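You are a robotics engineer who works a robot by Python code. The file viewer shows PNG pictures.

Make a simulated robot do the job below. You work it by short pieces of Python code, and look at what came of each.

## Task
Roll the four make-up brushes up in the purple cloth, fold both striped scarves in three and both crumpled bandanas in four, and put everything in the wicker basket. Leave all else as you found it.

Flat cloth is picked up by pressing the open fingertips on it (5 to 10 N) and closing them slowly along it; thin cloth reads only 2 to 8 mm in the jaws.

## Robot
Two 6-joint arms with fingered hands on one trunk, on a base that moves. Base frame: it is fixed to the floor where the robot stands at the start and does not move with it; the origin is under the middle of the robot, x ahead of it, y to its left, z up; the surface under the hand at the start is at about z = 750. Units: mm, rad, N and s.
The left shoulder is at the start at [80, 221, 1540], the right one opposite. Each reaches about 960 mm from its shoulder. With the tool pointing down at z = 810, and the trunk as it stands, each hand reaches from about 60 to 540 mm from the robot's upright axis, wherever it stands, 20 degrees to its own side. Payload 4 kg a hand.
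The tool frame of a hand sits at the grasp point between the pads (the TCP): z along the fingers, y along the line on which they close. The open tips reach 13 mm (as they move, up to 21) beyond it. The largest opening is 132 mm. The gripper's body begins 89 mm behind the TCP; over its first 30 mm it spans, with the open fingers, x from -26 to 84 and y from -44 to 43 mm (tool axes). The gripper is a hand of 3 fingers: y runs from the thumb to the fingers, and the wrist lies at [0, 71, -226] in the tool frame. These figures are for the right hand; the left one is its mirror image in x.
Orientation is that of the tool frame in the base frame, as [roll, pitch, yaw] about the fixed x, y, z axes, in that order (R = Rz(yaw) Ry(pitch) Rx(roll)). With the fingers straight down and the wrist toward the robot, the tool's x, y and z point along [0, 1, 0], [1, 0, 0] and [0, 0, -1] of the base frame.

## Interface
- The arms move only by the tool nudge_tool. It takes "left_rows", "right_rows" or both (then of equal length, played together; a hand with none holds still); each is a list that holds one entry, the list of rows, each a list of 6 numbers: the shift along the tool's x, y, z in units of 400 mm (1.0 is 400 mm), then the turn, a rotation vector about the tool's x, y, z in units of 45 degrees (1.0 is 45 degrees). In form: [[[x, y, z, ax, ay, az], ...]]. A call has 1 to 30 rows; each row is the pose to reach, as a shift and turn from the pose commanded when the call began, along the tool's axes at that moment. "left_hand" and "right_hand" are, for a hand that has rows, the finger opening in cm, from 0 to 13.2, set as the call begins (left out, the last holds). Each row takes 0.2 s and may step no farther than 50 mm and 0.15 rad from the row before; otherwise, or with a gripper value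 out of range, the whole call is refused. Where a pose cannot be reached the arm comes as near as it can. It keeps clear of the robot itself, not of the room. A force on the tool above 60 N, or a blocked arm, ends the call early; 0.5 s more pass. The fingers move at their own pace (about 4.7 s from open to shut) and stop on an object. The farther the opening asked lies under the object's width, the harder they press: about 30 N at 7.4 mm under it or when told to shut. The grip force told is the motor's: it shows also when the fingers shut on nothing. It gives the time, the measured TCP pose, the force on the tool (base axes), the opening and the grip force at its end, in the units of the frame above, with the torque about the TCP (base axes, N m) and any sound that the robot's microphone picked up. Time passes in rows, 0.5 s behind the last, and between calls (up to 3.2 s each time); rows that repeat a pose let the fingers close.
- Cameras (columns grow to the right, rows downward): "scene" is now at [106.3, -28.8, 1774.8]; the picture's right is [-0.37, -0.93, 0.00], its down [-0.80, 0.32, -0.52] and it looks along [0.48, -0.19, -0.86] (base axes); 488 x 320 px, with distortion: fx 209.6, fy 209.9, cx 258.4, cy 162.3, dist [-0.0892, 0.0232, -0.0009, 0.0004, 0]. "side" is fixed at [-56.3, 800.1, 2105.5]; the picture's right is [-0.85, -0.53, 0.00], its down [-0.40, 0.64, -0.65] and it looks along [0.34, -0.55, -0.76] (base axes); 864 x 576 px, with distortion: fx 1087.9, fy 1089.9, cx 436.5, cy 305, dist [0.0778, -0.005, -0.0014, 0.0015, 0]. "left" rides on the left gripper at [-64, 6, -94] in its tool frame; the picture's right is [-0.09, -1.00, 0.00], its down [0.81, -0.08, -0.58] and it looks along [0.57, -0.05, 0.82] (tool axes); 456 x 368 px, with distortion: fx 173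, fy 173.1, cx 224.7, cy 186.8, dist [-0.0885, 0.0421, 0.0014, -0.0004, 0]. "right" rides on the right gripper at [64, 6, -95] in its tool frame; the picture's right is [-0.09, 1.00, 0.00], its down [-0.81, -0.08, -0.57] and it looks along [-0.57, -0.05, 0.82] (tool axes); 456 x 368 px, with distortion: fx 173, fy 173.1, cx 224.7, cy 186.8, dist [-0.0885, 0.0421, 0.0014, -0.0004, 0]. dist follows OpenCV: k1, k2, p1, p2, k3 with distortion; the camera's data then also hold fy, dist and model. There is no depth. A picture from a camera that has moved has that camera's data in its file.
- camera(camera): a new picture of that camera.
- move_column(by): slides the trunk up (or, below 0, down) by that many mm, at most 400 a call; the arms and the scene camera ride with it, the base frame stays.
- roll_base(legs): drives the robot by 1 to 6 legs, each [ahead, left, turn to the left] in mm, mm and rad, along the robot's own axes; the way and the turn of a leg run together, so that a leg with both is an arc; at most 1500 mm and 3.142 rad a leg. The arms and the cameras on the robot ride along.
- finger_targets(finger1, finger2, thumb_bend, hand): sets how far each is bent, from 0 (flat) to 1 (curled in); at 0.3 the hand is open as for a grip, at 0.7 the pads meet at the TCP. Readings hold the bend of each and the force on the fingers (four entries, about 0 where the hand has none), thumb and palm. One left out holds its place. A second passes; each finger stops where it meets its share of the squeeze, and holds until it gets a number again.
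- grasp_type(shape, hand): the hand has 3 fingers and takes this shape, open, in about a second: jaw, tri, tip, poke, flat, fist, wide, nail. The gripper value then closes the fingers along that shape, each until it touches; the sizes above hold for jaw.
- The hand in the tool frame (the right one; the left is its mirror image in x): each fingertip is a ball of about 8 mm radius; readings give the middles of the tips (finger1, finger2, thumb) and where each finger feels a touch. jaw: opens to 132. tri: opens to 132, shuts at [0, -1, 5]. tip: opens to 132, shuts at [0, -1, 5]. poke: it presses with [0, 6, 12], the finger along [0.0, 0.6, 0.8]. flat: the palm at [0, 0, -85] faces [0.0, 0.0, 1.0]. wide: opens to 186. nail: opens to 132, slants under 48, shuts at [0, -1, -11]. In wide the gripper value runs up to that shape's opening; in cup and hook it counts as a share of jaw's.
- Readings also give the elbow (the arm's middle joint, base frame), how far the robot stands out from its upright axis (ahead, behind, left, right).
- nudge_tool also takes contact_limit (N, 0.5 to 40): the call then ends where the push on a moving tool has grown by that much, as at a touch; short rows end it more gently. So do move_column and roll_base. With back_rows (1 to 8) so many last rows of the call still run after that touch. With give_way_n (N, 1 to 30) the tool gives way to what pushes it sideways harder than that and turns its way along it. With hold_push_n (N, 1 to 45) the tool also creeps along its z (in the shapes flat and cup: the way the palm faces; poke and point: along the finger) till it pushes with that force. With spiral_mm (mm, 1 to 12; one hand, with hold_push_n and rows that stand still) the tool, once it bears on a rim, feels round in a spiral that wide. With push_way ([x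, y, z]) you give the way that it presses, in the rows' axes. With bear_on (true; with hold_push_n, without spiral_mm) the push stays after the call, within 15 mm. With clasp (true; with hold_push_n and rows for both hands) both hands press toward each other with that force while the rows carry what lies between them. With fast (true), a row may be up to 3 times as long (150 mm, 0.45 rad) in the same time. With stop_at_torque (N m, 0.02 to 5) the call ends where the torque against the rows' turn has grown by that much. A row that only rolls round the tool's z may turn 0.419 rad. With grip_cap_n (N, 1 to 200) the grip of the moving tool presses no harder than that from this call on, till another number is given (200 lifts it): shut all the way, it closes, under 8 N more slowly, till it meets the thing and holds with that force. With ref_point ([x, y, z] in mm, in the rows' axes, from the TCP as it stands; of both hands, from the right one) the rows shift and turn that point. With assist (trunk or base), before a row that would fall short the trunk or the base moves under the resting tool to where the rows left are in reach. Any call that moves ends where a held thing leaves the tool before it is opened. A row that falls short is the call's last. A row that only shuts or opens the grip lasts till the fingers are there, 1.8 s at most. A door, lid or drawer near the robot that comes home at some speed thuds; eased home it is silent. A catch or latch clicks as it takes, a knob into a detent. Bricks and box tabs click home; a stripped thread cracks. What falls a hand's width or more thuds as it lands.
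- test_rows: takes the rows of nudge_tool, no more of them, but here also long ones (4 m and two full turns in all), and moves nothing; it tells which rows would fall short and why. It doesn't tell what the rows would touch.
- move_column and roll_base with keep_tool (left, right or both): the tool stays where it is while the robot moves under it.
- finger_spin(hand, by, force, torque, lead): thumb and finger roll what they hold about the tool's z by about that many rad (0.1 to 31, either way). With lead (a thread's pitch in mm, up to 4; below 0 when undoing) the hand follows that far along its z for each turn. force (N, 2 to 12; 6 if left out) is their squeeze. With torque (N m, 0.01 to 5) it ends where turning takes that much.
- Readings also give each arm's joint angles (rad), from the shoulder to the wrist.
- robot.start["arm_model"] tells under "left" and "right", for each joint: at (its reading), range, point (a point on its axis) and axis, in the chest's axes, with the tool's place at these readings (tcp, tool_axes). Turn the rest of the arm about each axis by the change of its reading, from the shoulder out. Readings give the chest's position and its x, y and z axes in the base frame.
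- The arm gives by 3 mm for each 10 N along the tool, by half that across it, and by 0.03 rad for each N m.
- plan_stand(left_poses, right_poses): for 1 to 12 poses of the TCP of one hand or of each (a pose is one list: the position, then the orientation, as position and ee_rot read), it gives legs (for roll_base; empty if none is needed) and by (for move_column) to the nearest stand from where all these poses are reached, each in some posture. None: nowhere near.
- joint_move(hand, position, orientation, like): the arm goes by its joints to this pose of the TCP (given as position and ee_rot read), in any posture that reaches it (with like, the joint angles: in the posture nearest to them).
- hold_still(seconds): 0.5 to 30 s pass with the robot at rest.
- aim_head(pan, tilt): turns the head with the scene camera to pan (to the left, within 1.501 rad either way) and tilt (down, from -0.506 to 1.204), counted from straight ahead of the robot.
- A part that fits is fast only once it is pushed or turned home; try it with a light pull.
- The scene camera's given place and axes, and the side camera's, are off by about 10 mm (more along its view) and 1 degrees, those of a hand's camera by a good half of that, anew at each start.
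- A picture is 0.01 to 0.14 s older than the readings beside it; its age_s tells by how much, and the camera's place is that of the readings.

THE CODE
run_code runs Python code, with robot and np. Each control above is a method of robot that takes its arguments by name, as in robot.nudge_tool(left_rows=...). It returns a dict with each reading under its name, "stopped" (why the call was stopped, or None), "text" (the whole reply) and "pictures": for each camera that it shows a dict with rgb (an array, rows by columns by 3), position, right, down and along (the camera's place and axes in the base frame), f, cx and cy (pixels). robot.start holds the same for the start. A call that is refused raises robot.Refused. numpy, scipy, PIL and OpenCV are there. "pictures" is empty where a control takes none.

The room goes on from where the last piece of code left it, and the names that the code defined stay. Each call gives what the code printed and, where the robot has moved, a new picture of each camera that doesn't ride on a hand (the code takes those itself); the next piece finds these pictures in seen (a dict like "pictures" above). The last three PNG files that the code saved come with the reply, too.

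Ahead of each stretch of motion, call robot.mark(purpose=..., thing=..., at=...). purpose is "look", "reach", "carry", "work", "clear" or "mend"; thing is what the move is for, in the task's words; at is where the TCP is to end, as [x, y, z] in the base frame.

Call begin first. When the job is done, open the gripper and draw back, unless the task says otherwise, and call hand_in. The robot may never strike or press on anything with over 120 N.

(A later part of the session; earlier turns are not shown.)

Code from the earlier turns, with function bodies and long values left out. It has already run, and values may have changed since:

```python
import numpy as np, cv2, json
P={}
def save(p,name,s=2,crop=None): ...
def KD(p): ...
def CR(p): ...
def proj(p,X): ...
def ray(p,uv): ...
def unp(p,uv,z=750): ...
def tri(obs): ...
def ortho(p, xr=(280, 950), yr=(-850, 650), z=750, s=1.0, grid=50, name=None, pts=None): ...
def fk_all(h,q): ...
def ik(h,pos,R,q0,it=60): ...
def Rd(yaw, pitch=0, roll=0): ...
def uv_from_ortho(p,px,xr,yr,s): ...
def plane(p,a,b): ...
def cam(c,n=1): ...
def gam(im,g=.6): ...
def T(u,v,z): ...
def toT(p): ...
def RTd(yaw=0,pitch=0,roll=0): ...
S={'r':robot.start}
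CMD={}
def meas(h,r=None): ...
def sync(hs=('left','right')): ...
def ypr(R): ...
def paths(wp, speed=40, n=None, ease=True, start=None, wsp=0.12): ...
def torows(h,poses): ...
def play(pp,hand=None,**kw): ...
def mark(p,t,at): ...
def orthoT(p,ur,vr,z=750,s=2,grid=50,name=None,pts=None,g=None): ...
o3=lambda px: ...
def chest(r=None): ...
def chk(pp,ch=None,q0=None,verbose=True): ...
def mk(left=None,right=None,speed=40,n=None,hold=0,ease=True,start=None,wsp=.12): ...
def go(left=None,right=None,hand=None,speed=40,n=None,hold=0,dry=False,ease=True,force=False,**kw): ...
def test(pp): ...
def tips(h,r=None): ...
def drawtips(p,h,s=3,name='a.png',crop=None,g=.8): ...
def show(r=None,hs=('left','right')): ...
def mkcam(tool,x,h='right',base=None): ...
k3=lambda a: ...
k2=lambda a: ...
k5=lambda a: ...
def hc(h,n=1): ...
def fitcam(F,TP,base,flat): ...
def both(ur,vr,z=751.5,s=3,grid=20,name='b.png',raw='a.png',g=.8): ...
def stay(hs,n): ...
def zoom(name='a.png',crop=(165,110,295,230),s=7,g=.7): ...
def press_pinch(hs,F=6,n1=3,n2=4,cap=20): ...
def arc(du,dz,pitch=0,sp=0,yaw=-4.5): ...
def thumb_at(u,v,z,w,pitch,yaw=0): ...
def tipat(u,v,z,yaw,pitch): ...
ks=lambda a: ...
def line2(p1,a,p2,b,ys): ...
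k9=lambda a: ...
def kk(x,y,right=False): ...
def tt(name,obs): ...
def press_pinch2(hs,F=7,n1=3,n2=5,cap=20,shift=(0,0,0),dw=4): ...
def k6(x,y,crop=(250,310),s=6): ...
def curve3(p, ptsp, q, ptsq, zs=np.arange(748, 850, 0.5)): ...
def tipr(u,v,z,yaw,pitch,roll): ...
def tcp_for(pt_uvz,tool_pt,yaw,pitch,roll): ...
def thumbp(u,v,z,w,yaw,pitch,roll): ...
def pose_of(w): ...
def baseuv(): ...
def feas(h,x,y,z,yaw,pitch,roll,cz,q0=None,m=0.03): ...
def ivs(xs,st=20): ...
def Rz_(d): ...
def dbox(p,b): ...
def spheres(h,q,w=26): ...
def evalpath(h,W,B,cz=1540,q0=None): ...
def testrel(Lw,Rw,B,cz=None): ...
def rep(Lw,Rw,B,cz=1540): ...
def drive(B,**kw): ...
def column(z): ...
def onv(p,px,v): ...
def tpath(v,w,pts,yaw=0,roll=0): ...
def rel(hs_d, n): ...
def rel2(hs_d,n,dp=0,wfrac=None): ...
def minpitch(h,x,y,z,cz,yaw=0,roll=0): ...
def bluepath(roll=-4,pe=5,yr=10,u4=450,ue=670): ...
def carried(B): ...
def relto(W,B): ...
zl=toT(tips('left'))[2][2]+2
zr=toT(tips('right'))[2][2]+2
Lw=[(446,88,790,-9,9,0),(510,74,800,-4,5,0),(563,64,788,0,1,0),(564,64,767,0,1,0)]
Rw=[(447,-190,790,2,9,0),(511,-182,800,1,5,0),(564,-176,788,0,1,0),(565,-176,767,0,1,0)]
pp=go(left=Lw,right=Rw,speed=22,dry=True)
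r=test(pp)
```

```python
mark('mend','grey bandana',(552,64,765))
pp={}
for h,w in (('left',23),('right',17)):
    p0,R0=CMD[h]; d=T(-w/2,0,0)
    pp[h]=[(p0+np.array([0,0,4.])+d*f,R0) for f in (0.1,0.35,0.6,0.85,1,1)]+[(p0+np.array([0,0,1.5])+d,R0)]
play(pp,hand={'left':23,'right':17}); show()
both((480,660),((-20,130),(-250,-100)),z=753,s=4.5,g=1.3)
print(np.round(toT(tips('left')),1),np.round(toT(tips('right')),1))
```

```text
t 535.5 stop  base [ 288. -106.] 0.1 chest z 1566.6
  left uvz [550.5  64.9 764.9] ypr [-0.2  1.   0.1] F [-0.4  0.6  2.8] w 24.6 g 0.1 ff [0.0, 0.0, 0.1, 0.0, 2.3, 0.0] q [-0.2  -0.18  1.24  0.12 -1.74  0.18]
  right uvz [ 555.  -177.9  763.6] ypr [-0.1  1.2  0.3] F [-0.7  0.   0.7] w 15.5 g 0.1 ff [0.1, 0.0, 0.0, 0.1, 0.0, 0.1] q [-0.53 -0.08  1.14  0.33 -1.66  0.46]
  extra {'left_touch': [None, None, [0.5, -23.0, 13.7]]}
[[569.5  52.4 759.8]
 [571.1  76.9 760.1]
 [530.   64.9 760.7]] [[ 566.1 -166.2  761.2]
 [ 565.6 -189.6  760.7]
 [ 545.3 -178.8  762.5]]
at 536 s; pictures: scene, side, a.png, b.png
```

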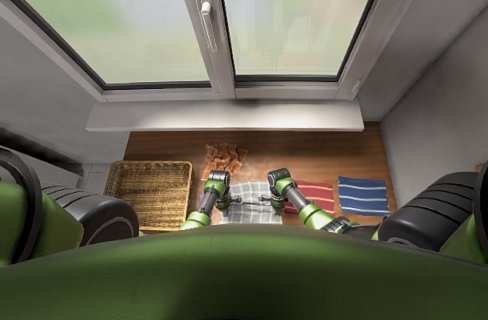

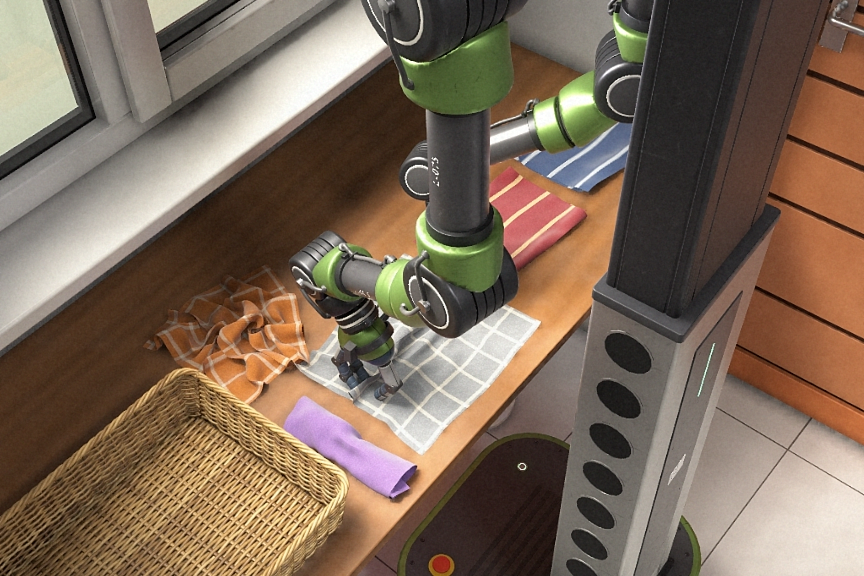

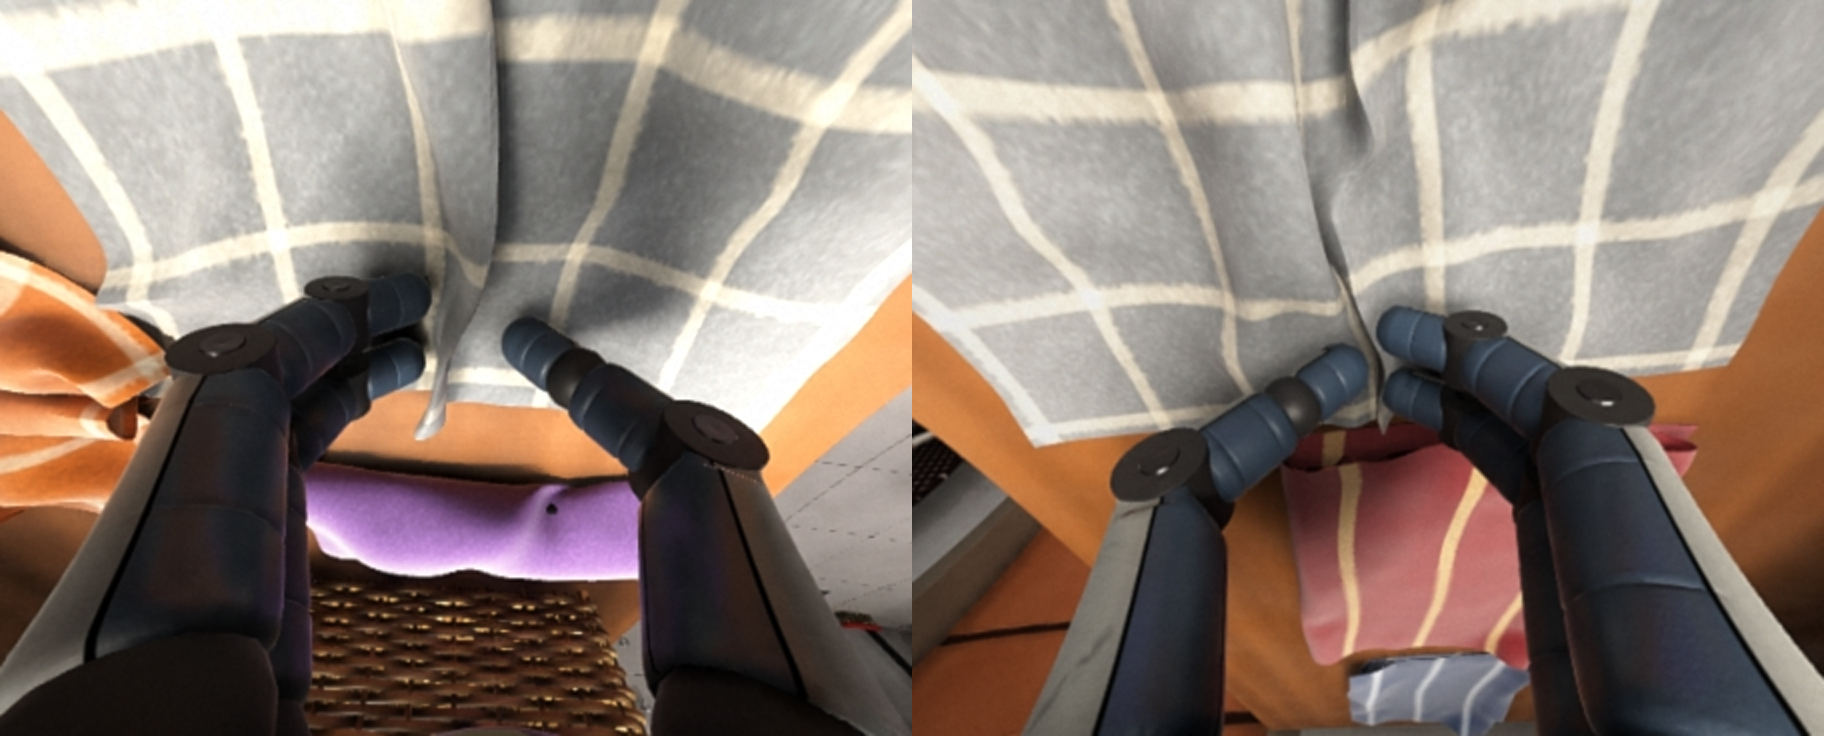

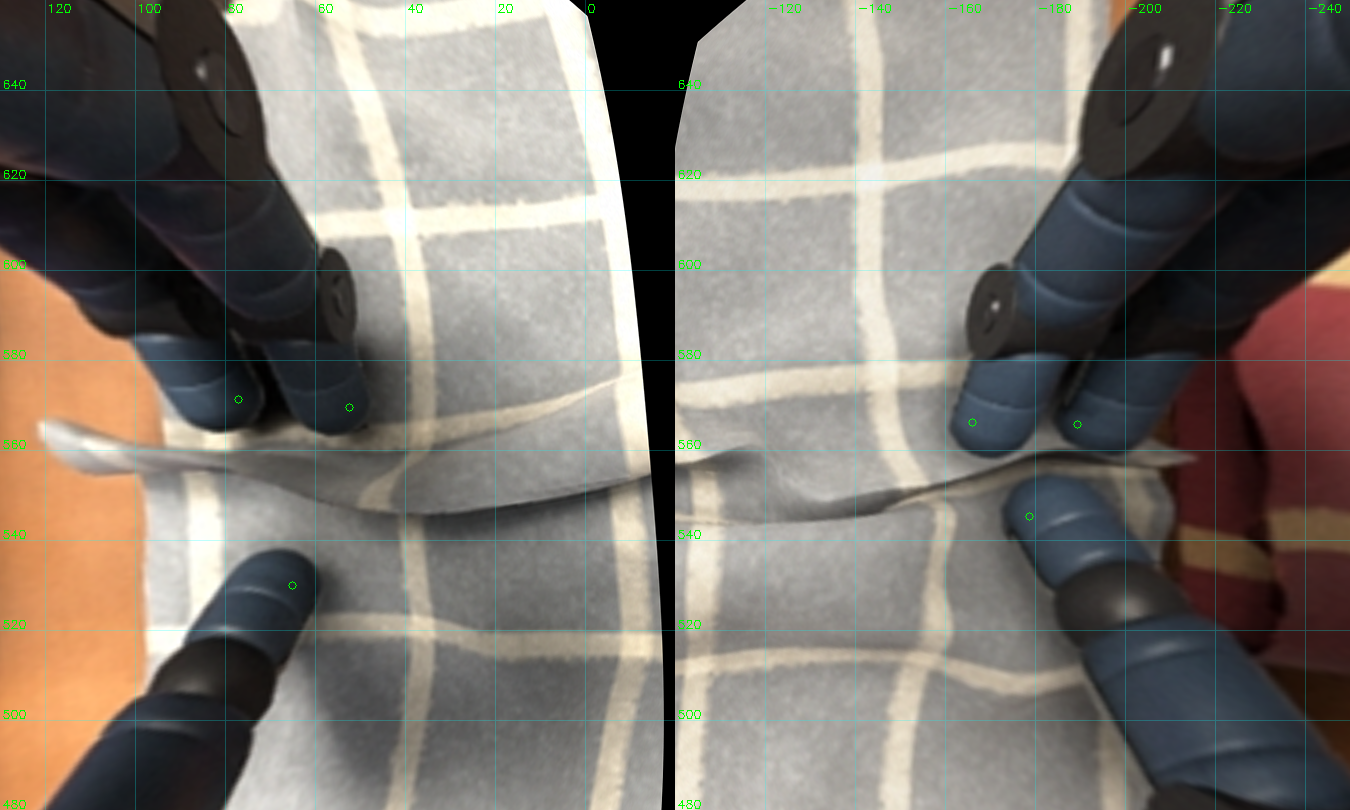

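```python
p0,R0=CMD['right']; d=T(-10,0,0)
pp={'right':[(p0+np.array([0,0,z])+d*f,R0) for f,z in ((0.1,7),(0.35,8),(0.6,8),(0.85,8),(1,6),(1,1))]}
play(pp,hand={'right':36}); show()
both((480,660),((-20,130),(-250,-100)),z=753,s=4.5,g=1.3)
print(np.round(toT(tips('left')),1),np.round(toT(tips('right')),1))
```

```text
t 537.7 stop  base [ 288. -106.] 0.1 chest z 1566.7
  left uvz [550.7  64.9 764.8] ypr [-0.2  1.   0.1] F [-0.   0.4  1.7] w 24.4 g 0.0 ff [0.0, 0.0, 0.1, 0.0, 1.5, 0.1] q [-0.2  -0.18  1.24  0.12 -1.73  0.18]
  right uvz [ 545.3 -177.5  765.5] ypr [-0.1  1.2  0.2] F [-1.2 -0.6  2.3] w 36.3 g 0.1 ff [0.0, 0.1, 0.0, 0.0, 0.0, 0.1] q [-0.55 -0.1   1.17  0.34 -1.66  0.48]
  extra {'left_touch': [None, None, [-0.2, -21.3, 13.9]]}
[[569.7  52.3 759.7]
 [571.3  76.8 760. ]
 [530.2  64.8 760.6]] [[ 571.4 -166.1  760.9]
 [ 570.9 -190.   759.8]
 [ 517.8 -177.6  760.7]]
at 538 s; pictures: scene, side, a.png, b.png
```

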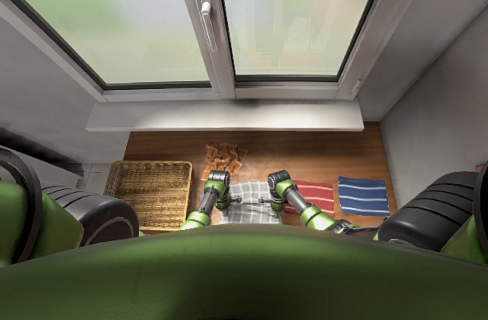

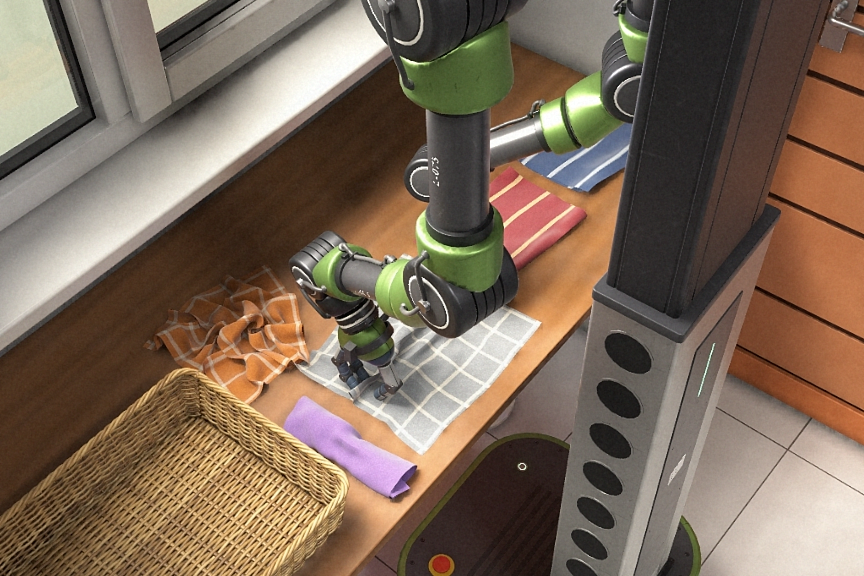

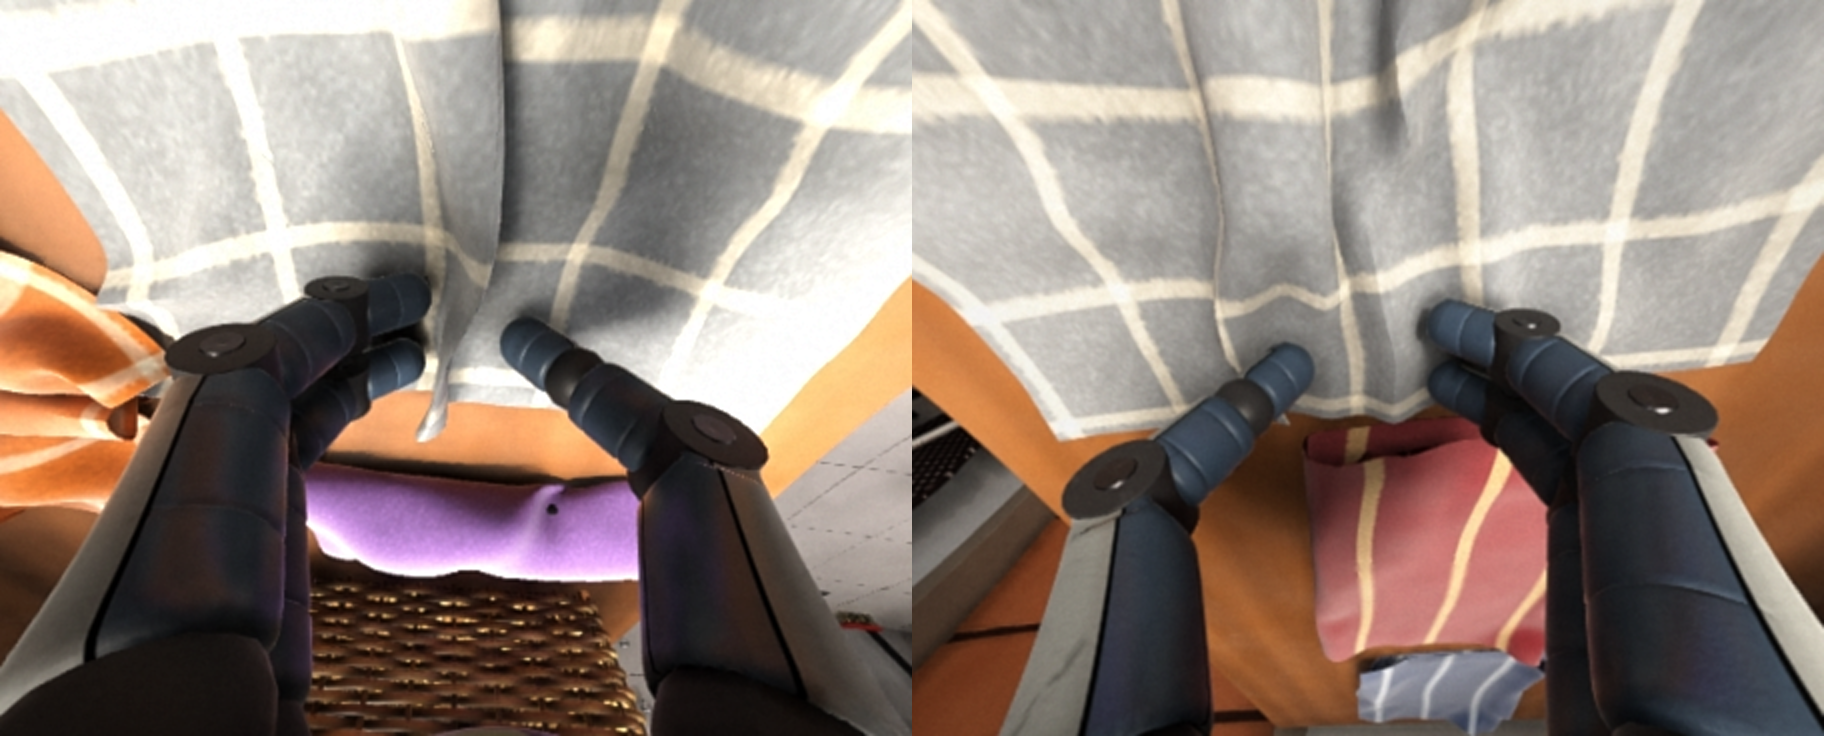

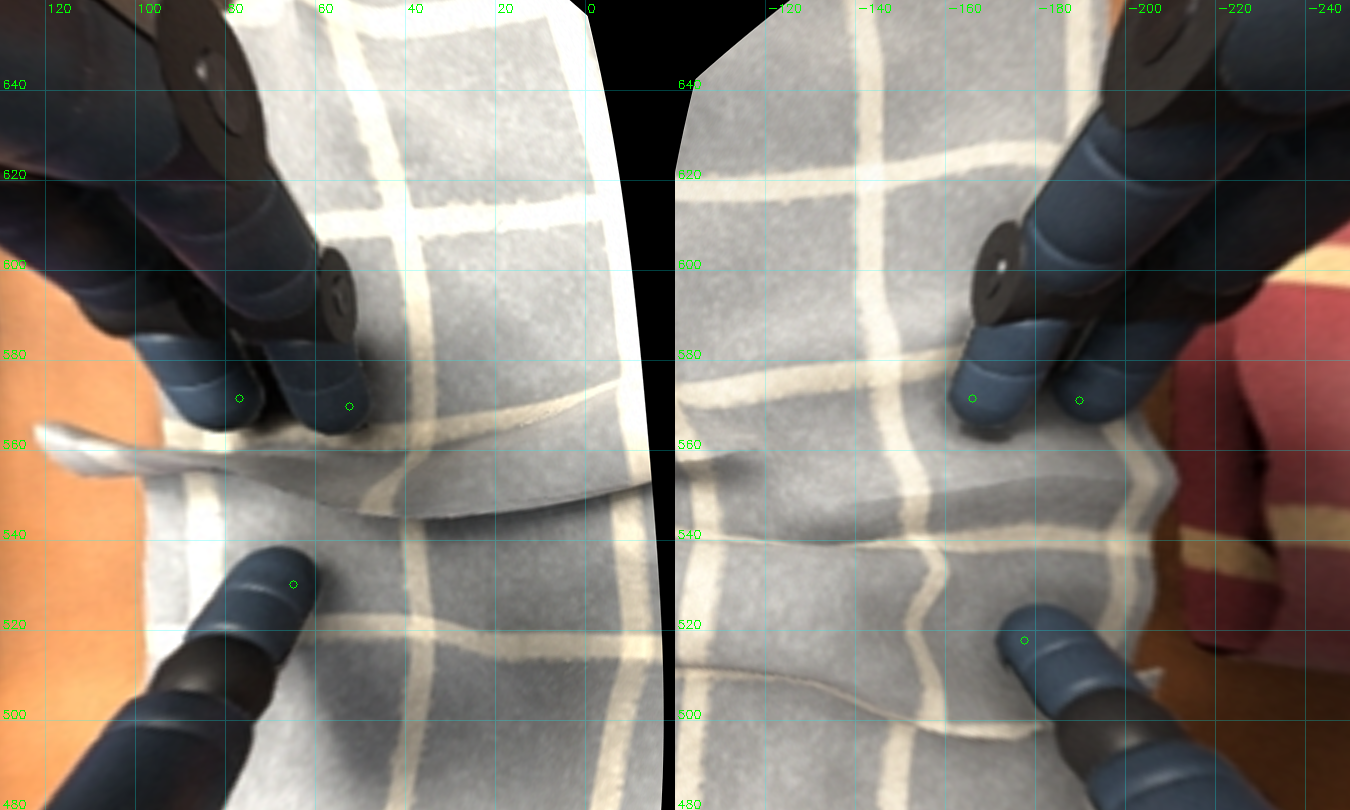

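```python
press_pinch(['left','right'],F=7,n1=2,n2=8)
print(S['r']['left_fingertips'],S['r']['right_fingertips'])
mark('work','grey bandana',(585,72,918))
play(rel({'left':(2,1,22),'right':(4,-1,22)},2)); show()
both(None,None,g=1.3)
```

```text
t 542.0 stop  base [ 288. -106.] 0.1 chest z 1566.7
  left uvz [550.5  64.7 765.8] ypr [-0.2  1.2 -0. ] F [-0.9 -0.4  7.2] w 0.0 g 20.4 ff [0.0, 0.0, 0.0, 0.1, 0.0, 0.0] q [-0.21 -0.18  1.25  0.13 -1.74  0.18]
  right uvz [ 545.6 -177.7  765. ] ypr [-0.1  1.3  0.3] F [-1.2  1.6  7. ] w 0.0 g 20.2 ff [0.1, 0.0, 0.0, 0.1, 0.0, 0.1] q [-0.55 -0.1   1.17  0.34 -1.66  0.48]
  extra {'left_mean force': [-1.38, -0.55, 6.33], 'right_mean force': [-0.9, 1.04, 6.24]}
[[-12.6, 5.5, 5.9], [11.4, 7.0, 4.1], [0.6, -8.9, 5.0]] [[12.1, 3.1, 4.9], [-12.0, 3.3, 5.2], [-0.6, -8.4, 4.6]]
t 543.7 stop  base [ 288. -106.] 0.1 chest z 1566.7
  left uvz [552.8  65.3 784.9] ypr [-0.2  1.1  0.1] F [-0.9 -0.5 -0.9] w 0.0 g 19.9 ff [0.0, 0.0, 0.0, 0.0, 0.1, 0.1] q [-0.2  -0.2   1.34  0.12 -1.8   0.18]
  right uvz [ 549.2 -179.   783.3] ypr [-0.1  1.2  0.3] F [-0.3  0.6 -0.8] w 0.0 g 20.1 ff [0.1, 0.0, 0.0, 0.0, 0.1, 0.1] q [-0.54 -0.13  1.26  0.34 -1.72  0.49]
at 544 s; pictures: scene, side, a.png
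```

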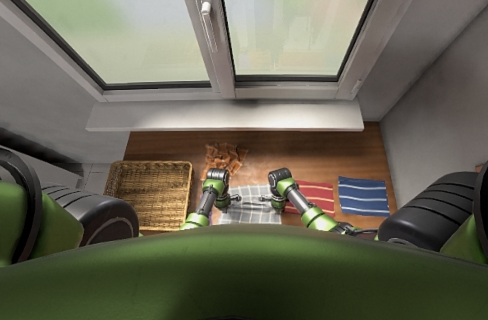

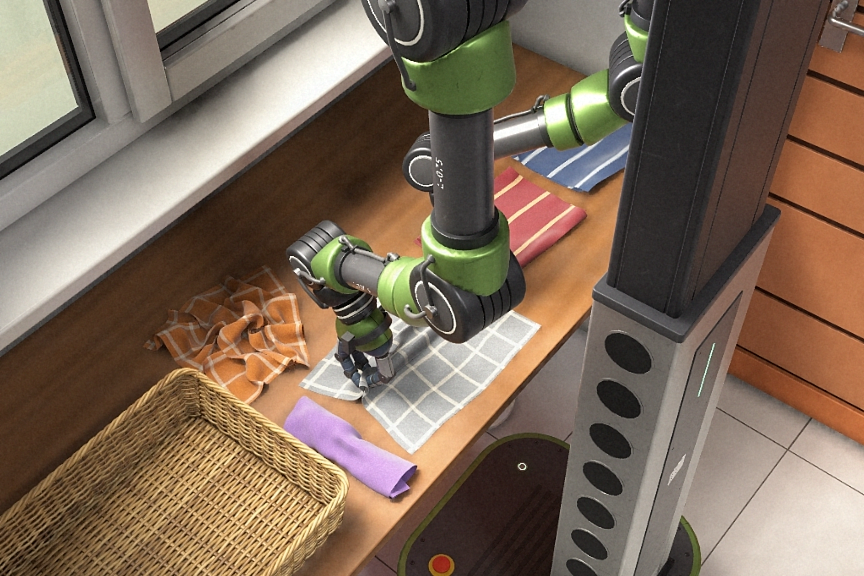

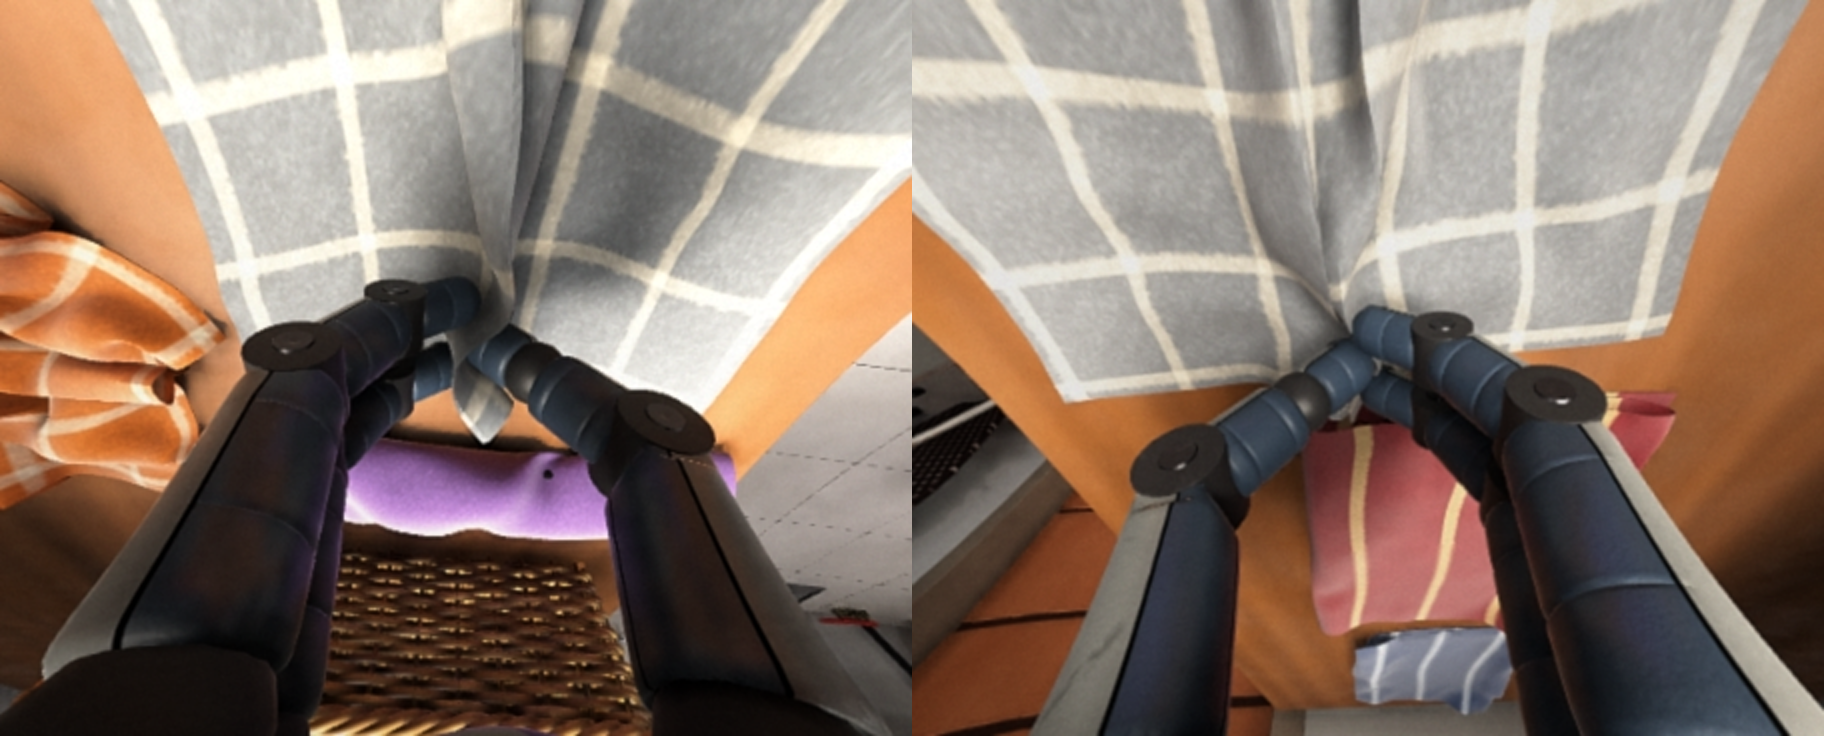

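```python
Lw=[(560,68,835,0,9,0),(574,70,892,0,16,0)]
Rw=[(558,-177,845,0,10,0),(574,-176,907,0,17,0)]
pp=go(left=Lw,right=Rw,speed=22,dry=True); r=test(pp)
if 'fall short' not in r['text']:
    play(pp); show()
    both(None,None,g=1.2)
    ps=cam('side',3);save(ps,'c.png',5,(250,180,570,440))
```

```text
chk left 8 rows; bad [] margin(rad,joint,row) (0.15, 5.0, 7.0) maxdq 0.09
 chk right 8 rows; bad [] margin(rad,joint,row) (0.17, 5.0, 7.0) maxdq 0.1
test 8 rows: ['every row is in reach']
t 545.8 stop  base [ 288. -106.] 0.1 chest z 1566.7
  left uvz [574.3  69.7 890.8] ypr [ 0.3 15.6 -0.1] F [-1.2 -1.7  0.3] w 0.0 g 19.4 ff [0.0, 0.0, 0.0, 0.0, 0.0, 0.0] q [-0.21 -0.42  1.86  0.09 -1.86  0.22]
  right uvz [ 573.7 -176.4  905.5] ypr [-0.1 16.8 -0.2] F [-0.2  1.1  0.4] w 0.0 g 20.1 ff [0.1, 0.1, 0.1, 0.1, 0.0, 0.0] q [-0.63 -0.33  1.84  0.24 -1.84  0.66]
at 547 s; pictures: scene, side, a.png, c.png
```

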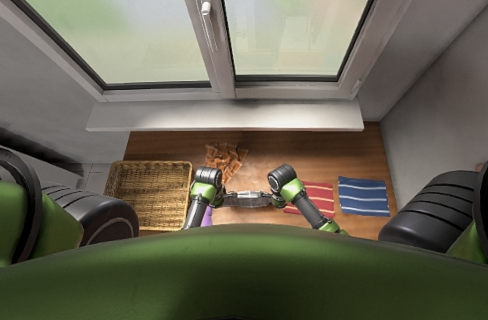

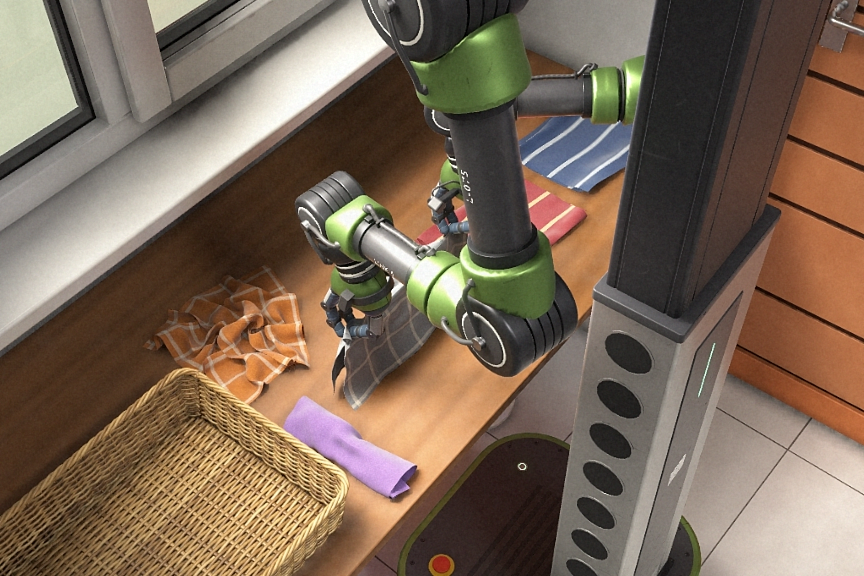

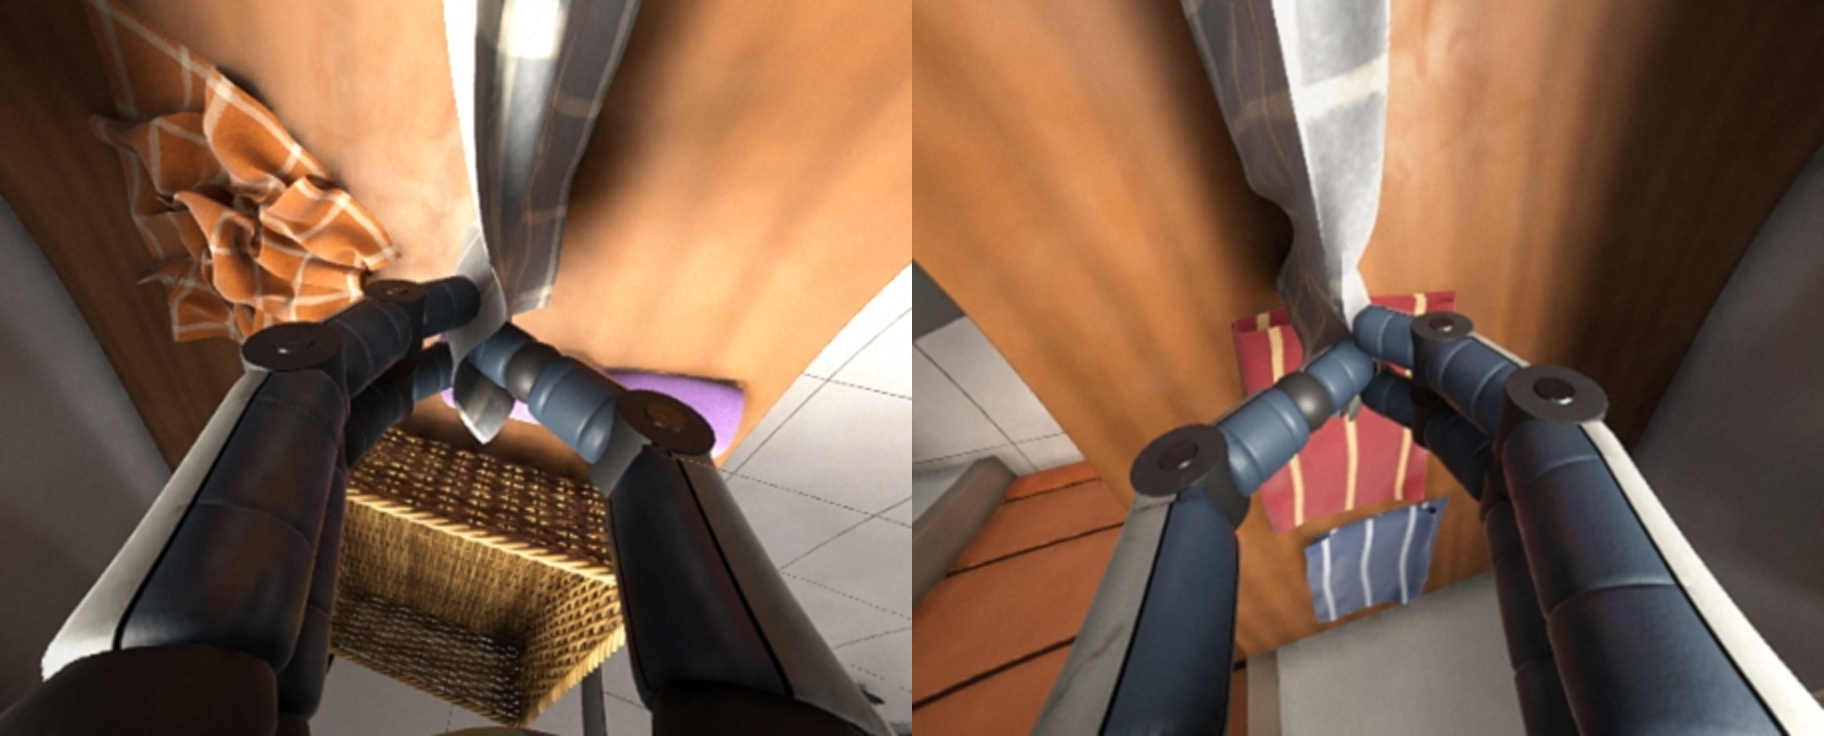

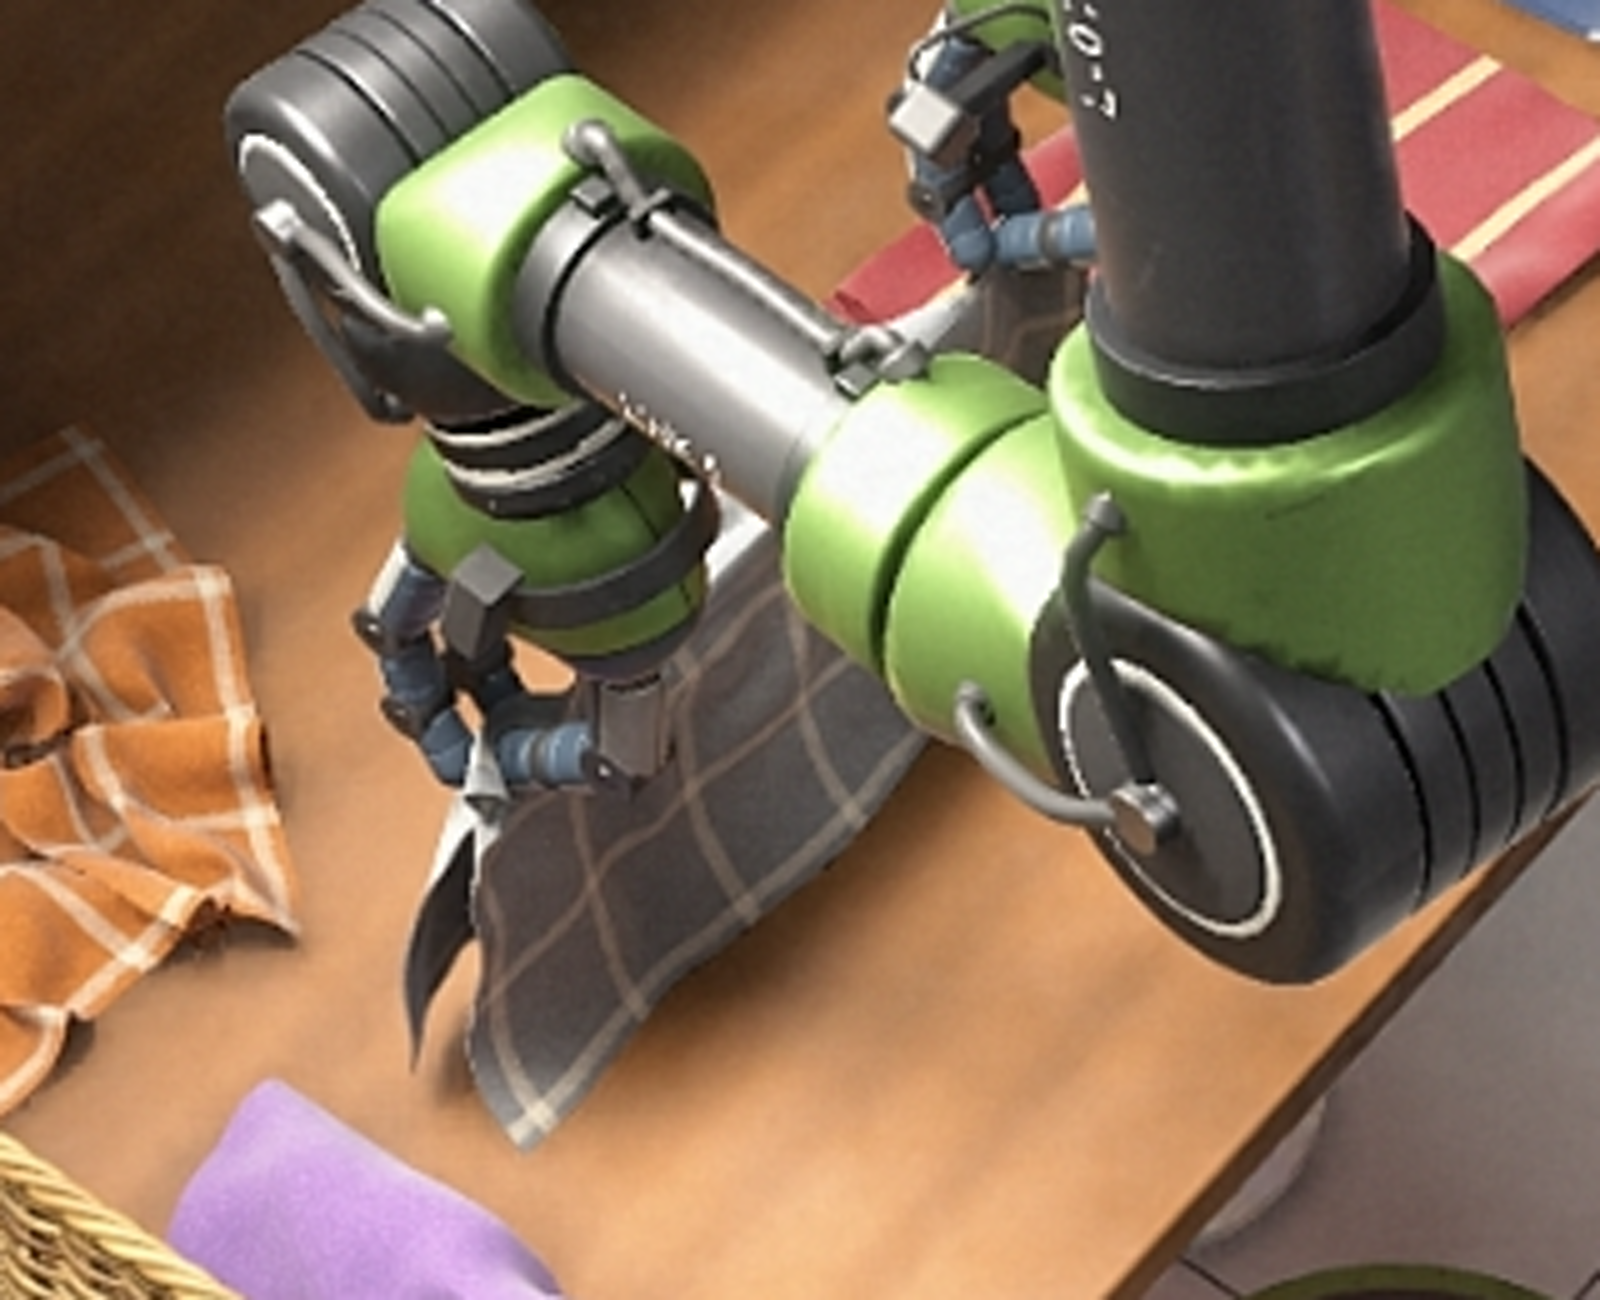

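```python
def tri2(p1,px1,p2,px2):
    A=np.zeros((3,3));b=np.zeros(3);L=[]
    for p,px in ((p1,px1),(p2,px2)):
        d=np.ravel(ray(p,*px)) if True else None
        d=d/np.linalg.norm(d);o=np.array(p['position']);M=np.eye(3)-np.outer(d,d);A+=M;b+=M@o;L.append((o,M))
    x=np.linalg.solve(A,b);return np.round(toT(x),1),[round(float(np.linalg.norm(M@(x-o))),1) for o,M in L]
save(gam(P['left']['rgb'],1.2),'a.png',6,(190,60,330,180))
save(ps,'b.png',12,(320,330,420,420))
```

```text
at 547 s; pictures: a.png, b.png
```

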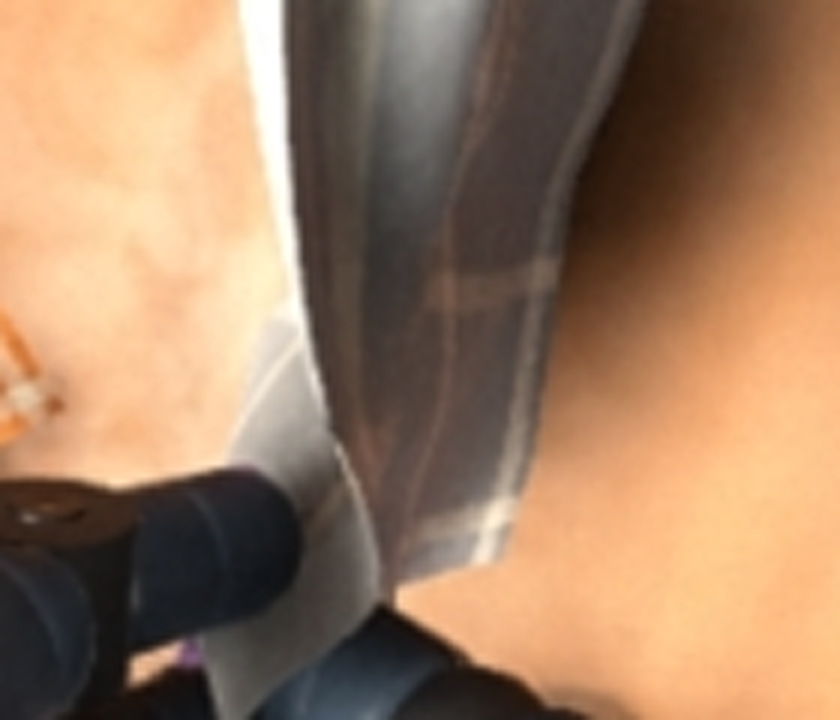

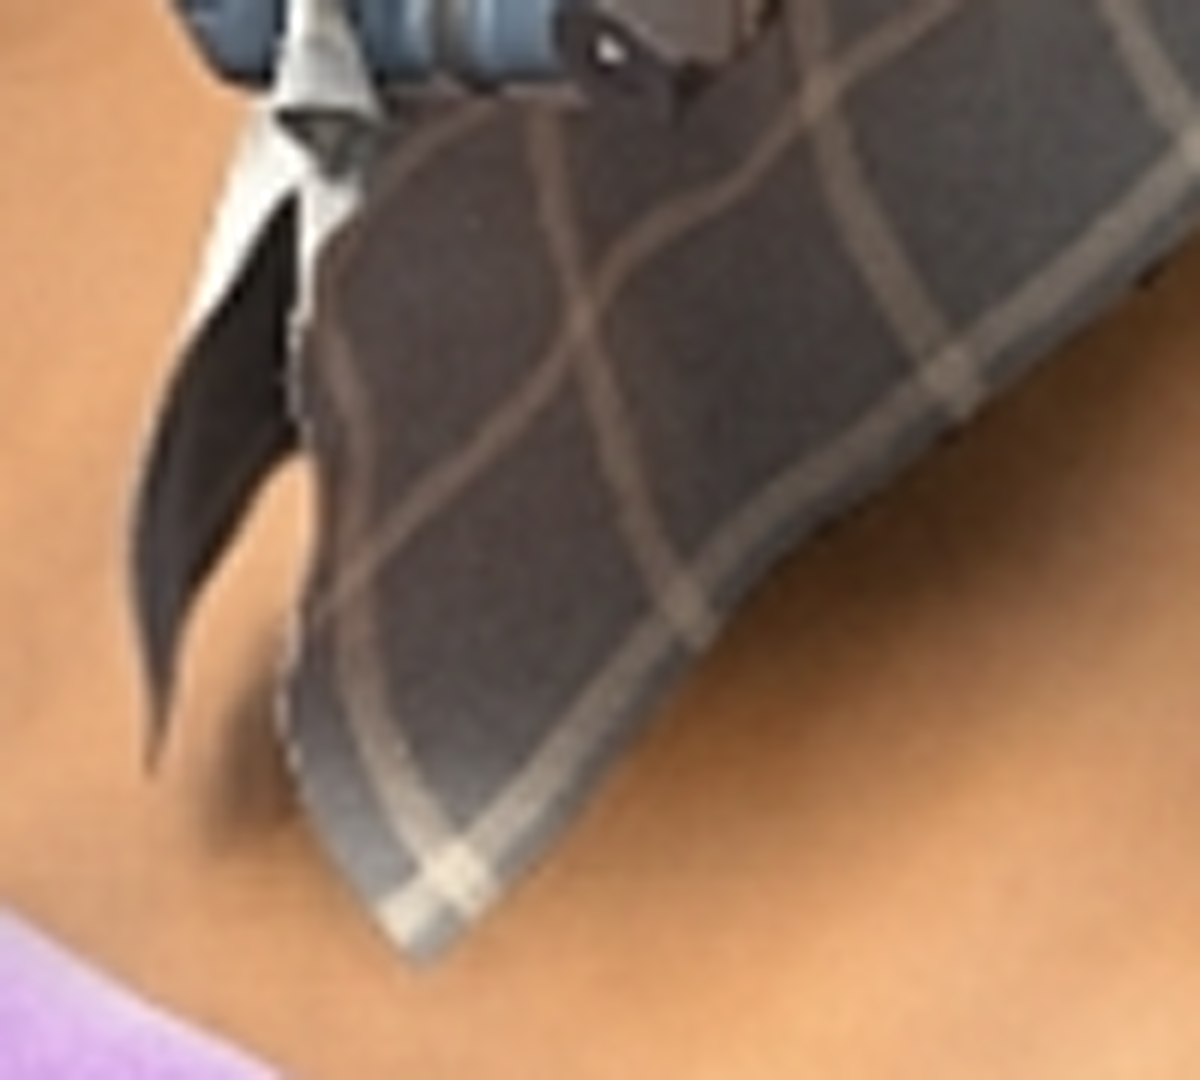

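```python
l=P['left']
tt('corner',[(l,(190+503/6-.5,60+560/6-.5)),(ps,(320+420/12-.5,330+970/12-.5))])
tt('L2 end',[(l,(190+555/6-.5,60+272/6-.5)),(ps,(320+705/12-.5,330+640/12-.5))])
tt('L1x2',[(l,(190+450/6-.5,60+285/6-.5)),(ps,(320+582/12-.5,330+320/12-.5))])
```

```text
corner [546.  106.9 752.1] [[np.float64(-0.3), np.float64(0.1)], [np.float64(0.3), np.float64(0.1)]]
L2 end [550.6  45.1 752. ] [[np.float64(-0.2), np.float64(0.1)], [np.float64(0.1), np.float64(0.0)]]
L1x2 [568.5  43.4 802.9] [[np.float64(-0.9), np.float64(0.4)], [np.float64(0.6), np.float64(0.1)]]
at 547 s; pictures: none, as the robot has not moved
```

```python
Lw=[(584,70,912,0,19,0),(570,70,900,0,17,0),(510,70,838,0,11,0),(452,70,779,0,7,0)]
Rw=[(588,-177,927,0,20,0),(572,-177,912,0,18,0),(506,-177,844,0,12,0),(442,-177,779,0,7,0)]
p1=go(left=Lw[:1],right=Rw[:1],n=3,hold=1,dry=True); r=test(p1)
if 'fall short' not in r['text']:
    play(p1)
    pp=go(left=Lw[1:],right=Rw[1:],speed=18,dry=True); r=test(pp)
    both(None,None,g=1.2,raw='d.png')
    if 'fall short' not in r['text']:
        play(pp); show()
        both((390,640),((-50,130),(-250,-70)),z=754,s=3.5,g=1.2)
        ps=cam('side',3);save(ps,'c.png',5,(270,220,590,480))
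```

```text
chk left 4 rows; bad [] margin(rad,joint,row) (0.15, 5.0, 3.0) maxdq 0.03
 chk right 4 rows; bad [] margin(rad,joint,row) (0.15, 5.0, 3.0) maxdq 0.03
test 4 rows: ['every row is in reach']
 chk left 14 rows; bad [] margin(rad,joint,row) (0.15, 5.0, 0.0) maxdq 0.04
 chk right 14 rows; bad [] margin(rad,joint,row) (0.16, 5.0, 0.0) maxdq 0.04
test 14 rows: ['every row is in reach']
t 552.9 stop  base [ 288. -106.] 0.1 chest z 1566.7
  left uvz [451.4  69.1 778. ] ypr [ 0.3  6.8 -0.1] F [ 0.1 -0.6  0.2] w 0.0 g 19.3 ff [0.1, 0.0, 0.0, 0.0, 0.0, 0.0] q [-0.35 -0.48  1.52  0.19 -1.59  0.3 ]
  right uvz [ 441.4 -177.6  778. ] ypr [-0.2  7.1 -0.5] F [-0.8  1.2  0.5] w 0.0 g 19.9 ff [0.1, 0.1, 0.0, 0.1, 0.1, 0.0] q [-0.92 -0.36  1.45  0.45 -1.48  0.8 ]
at 553 s; pictures: scene, side, a.png, b.png, c.png
```

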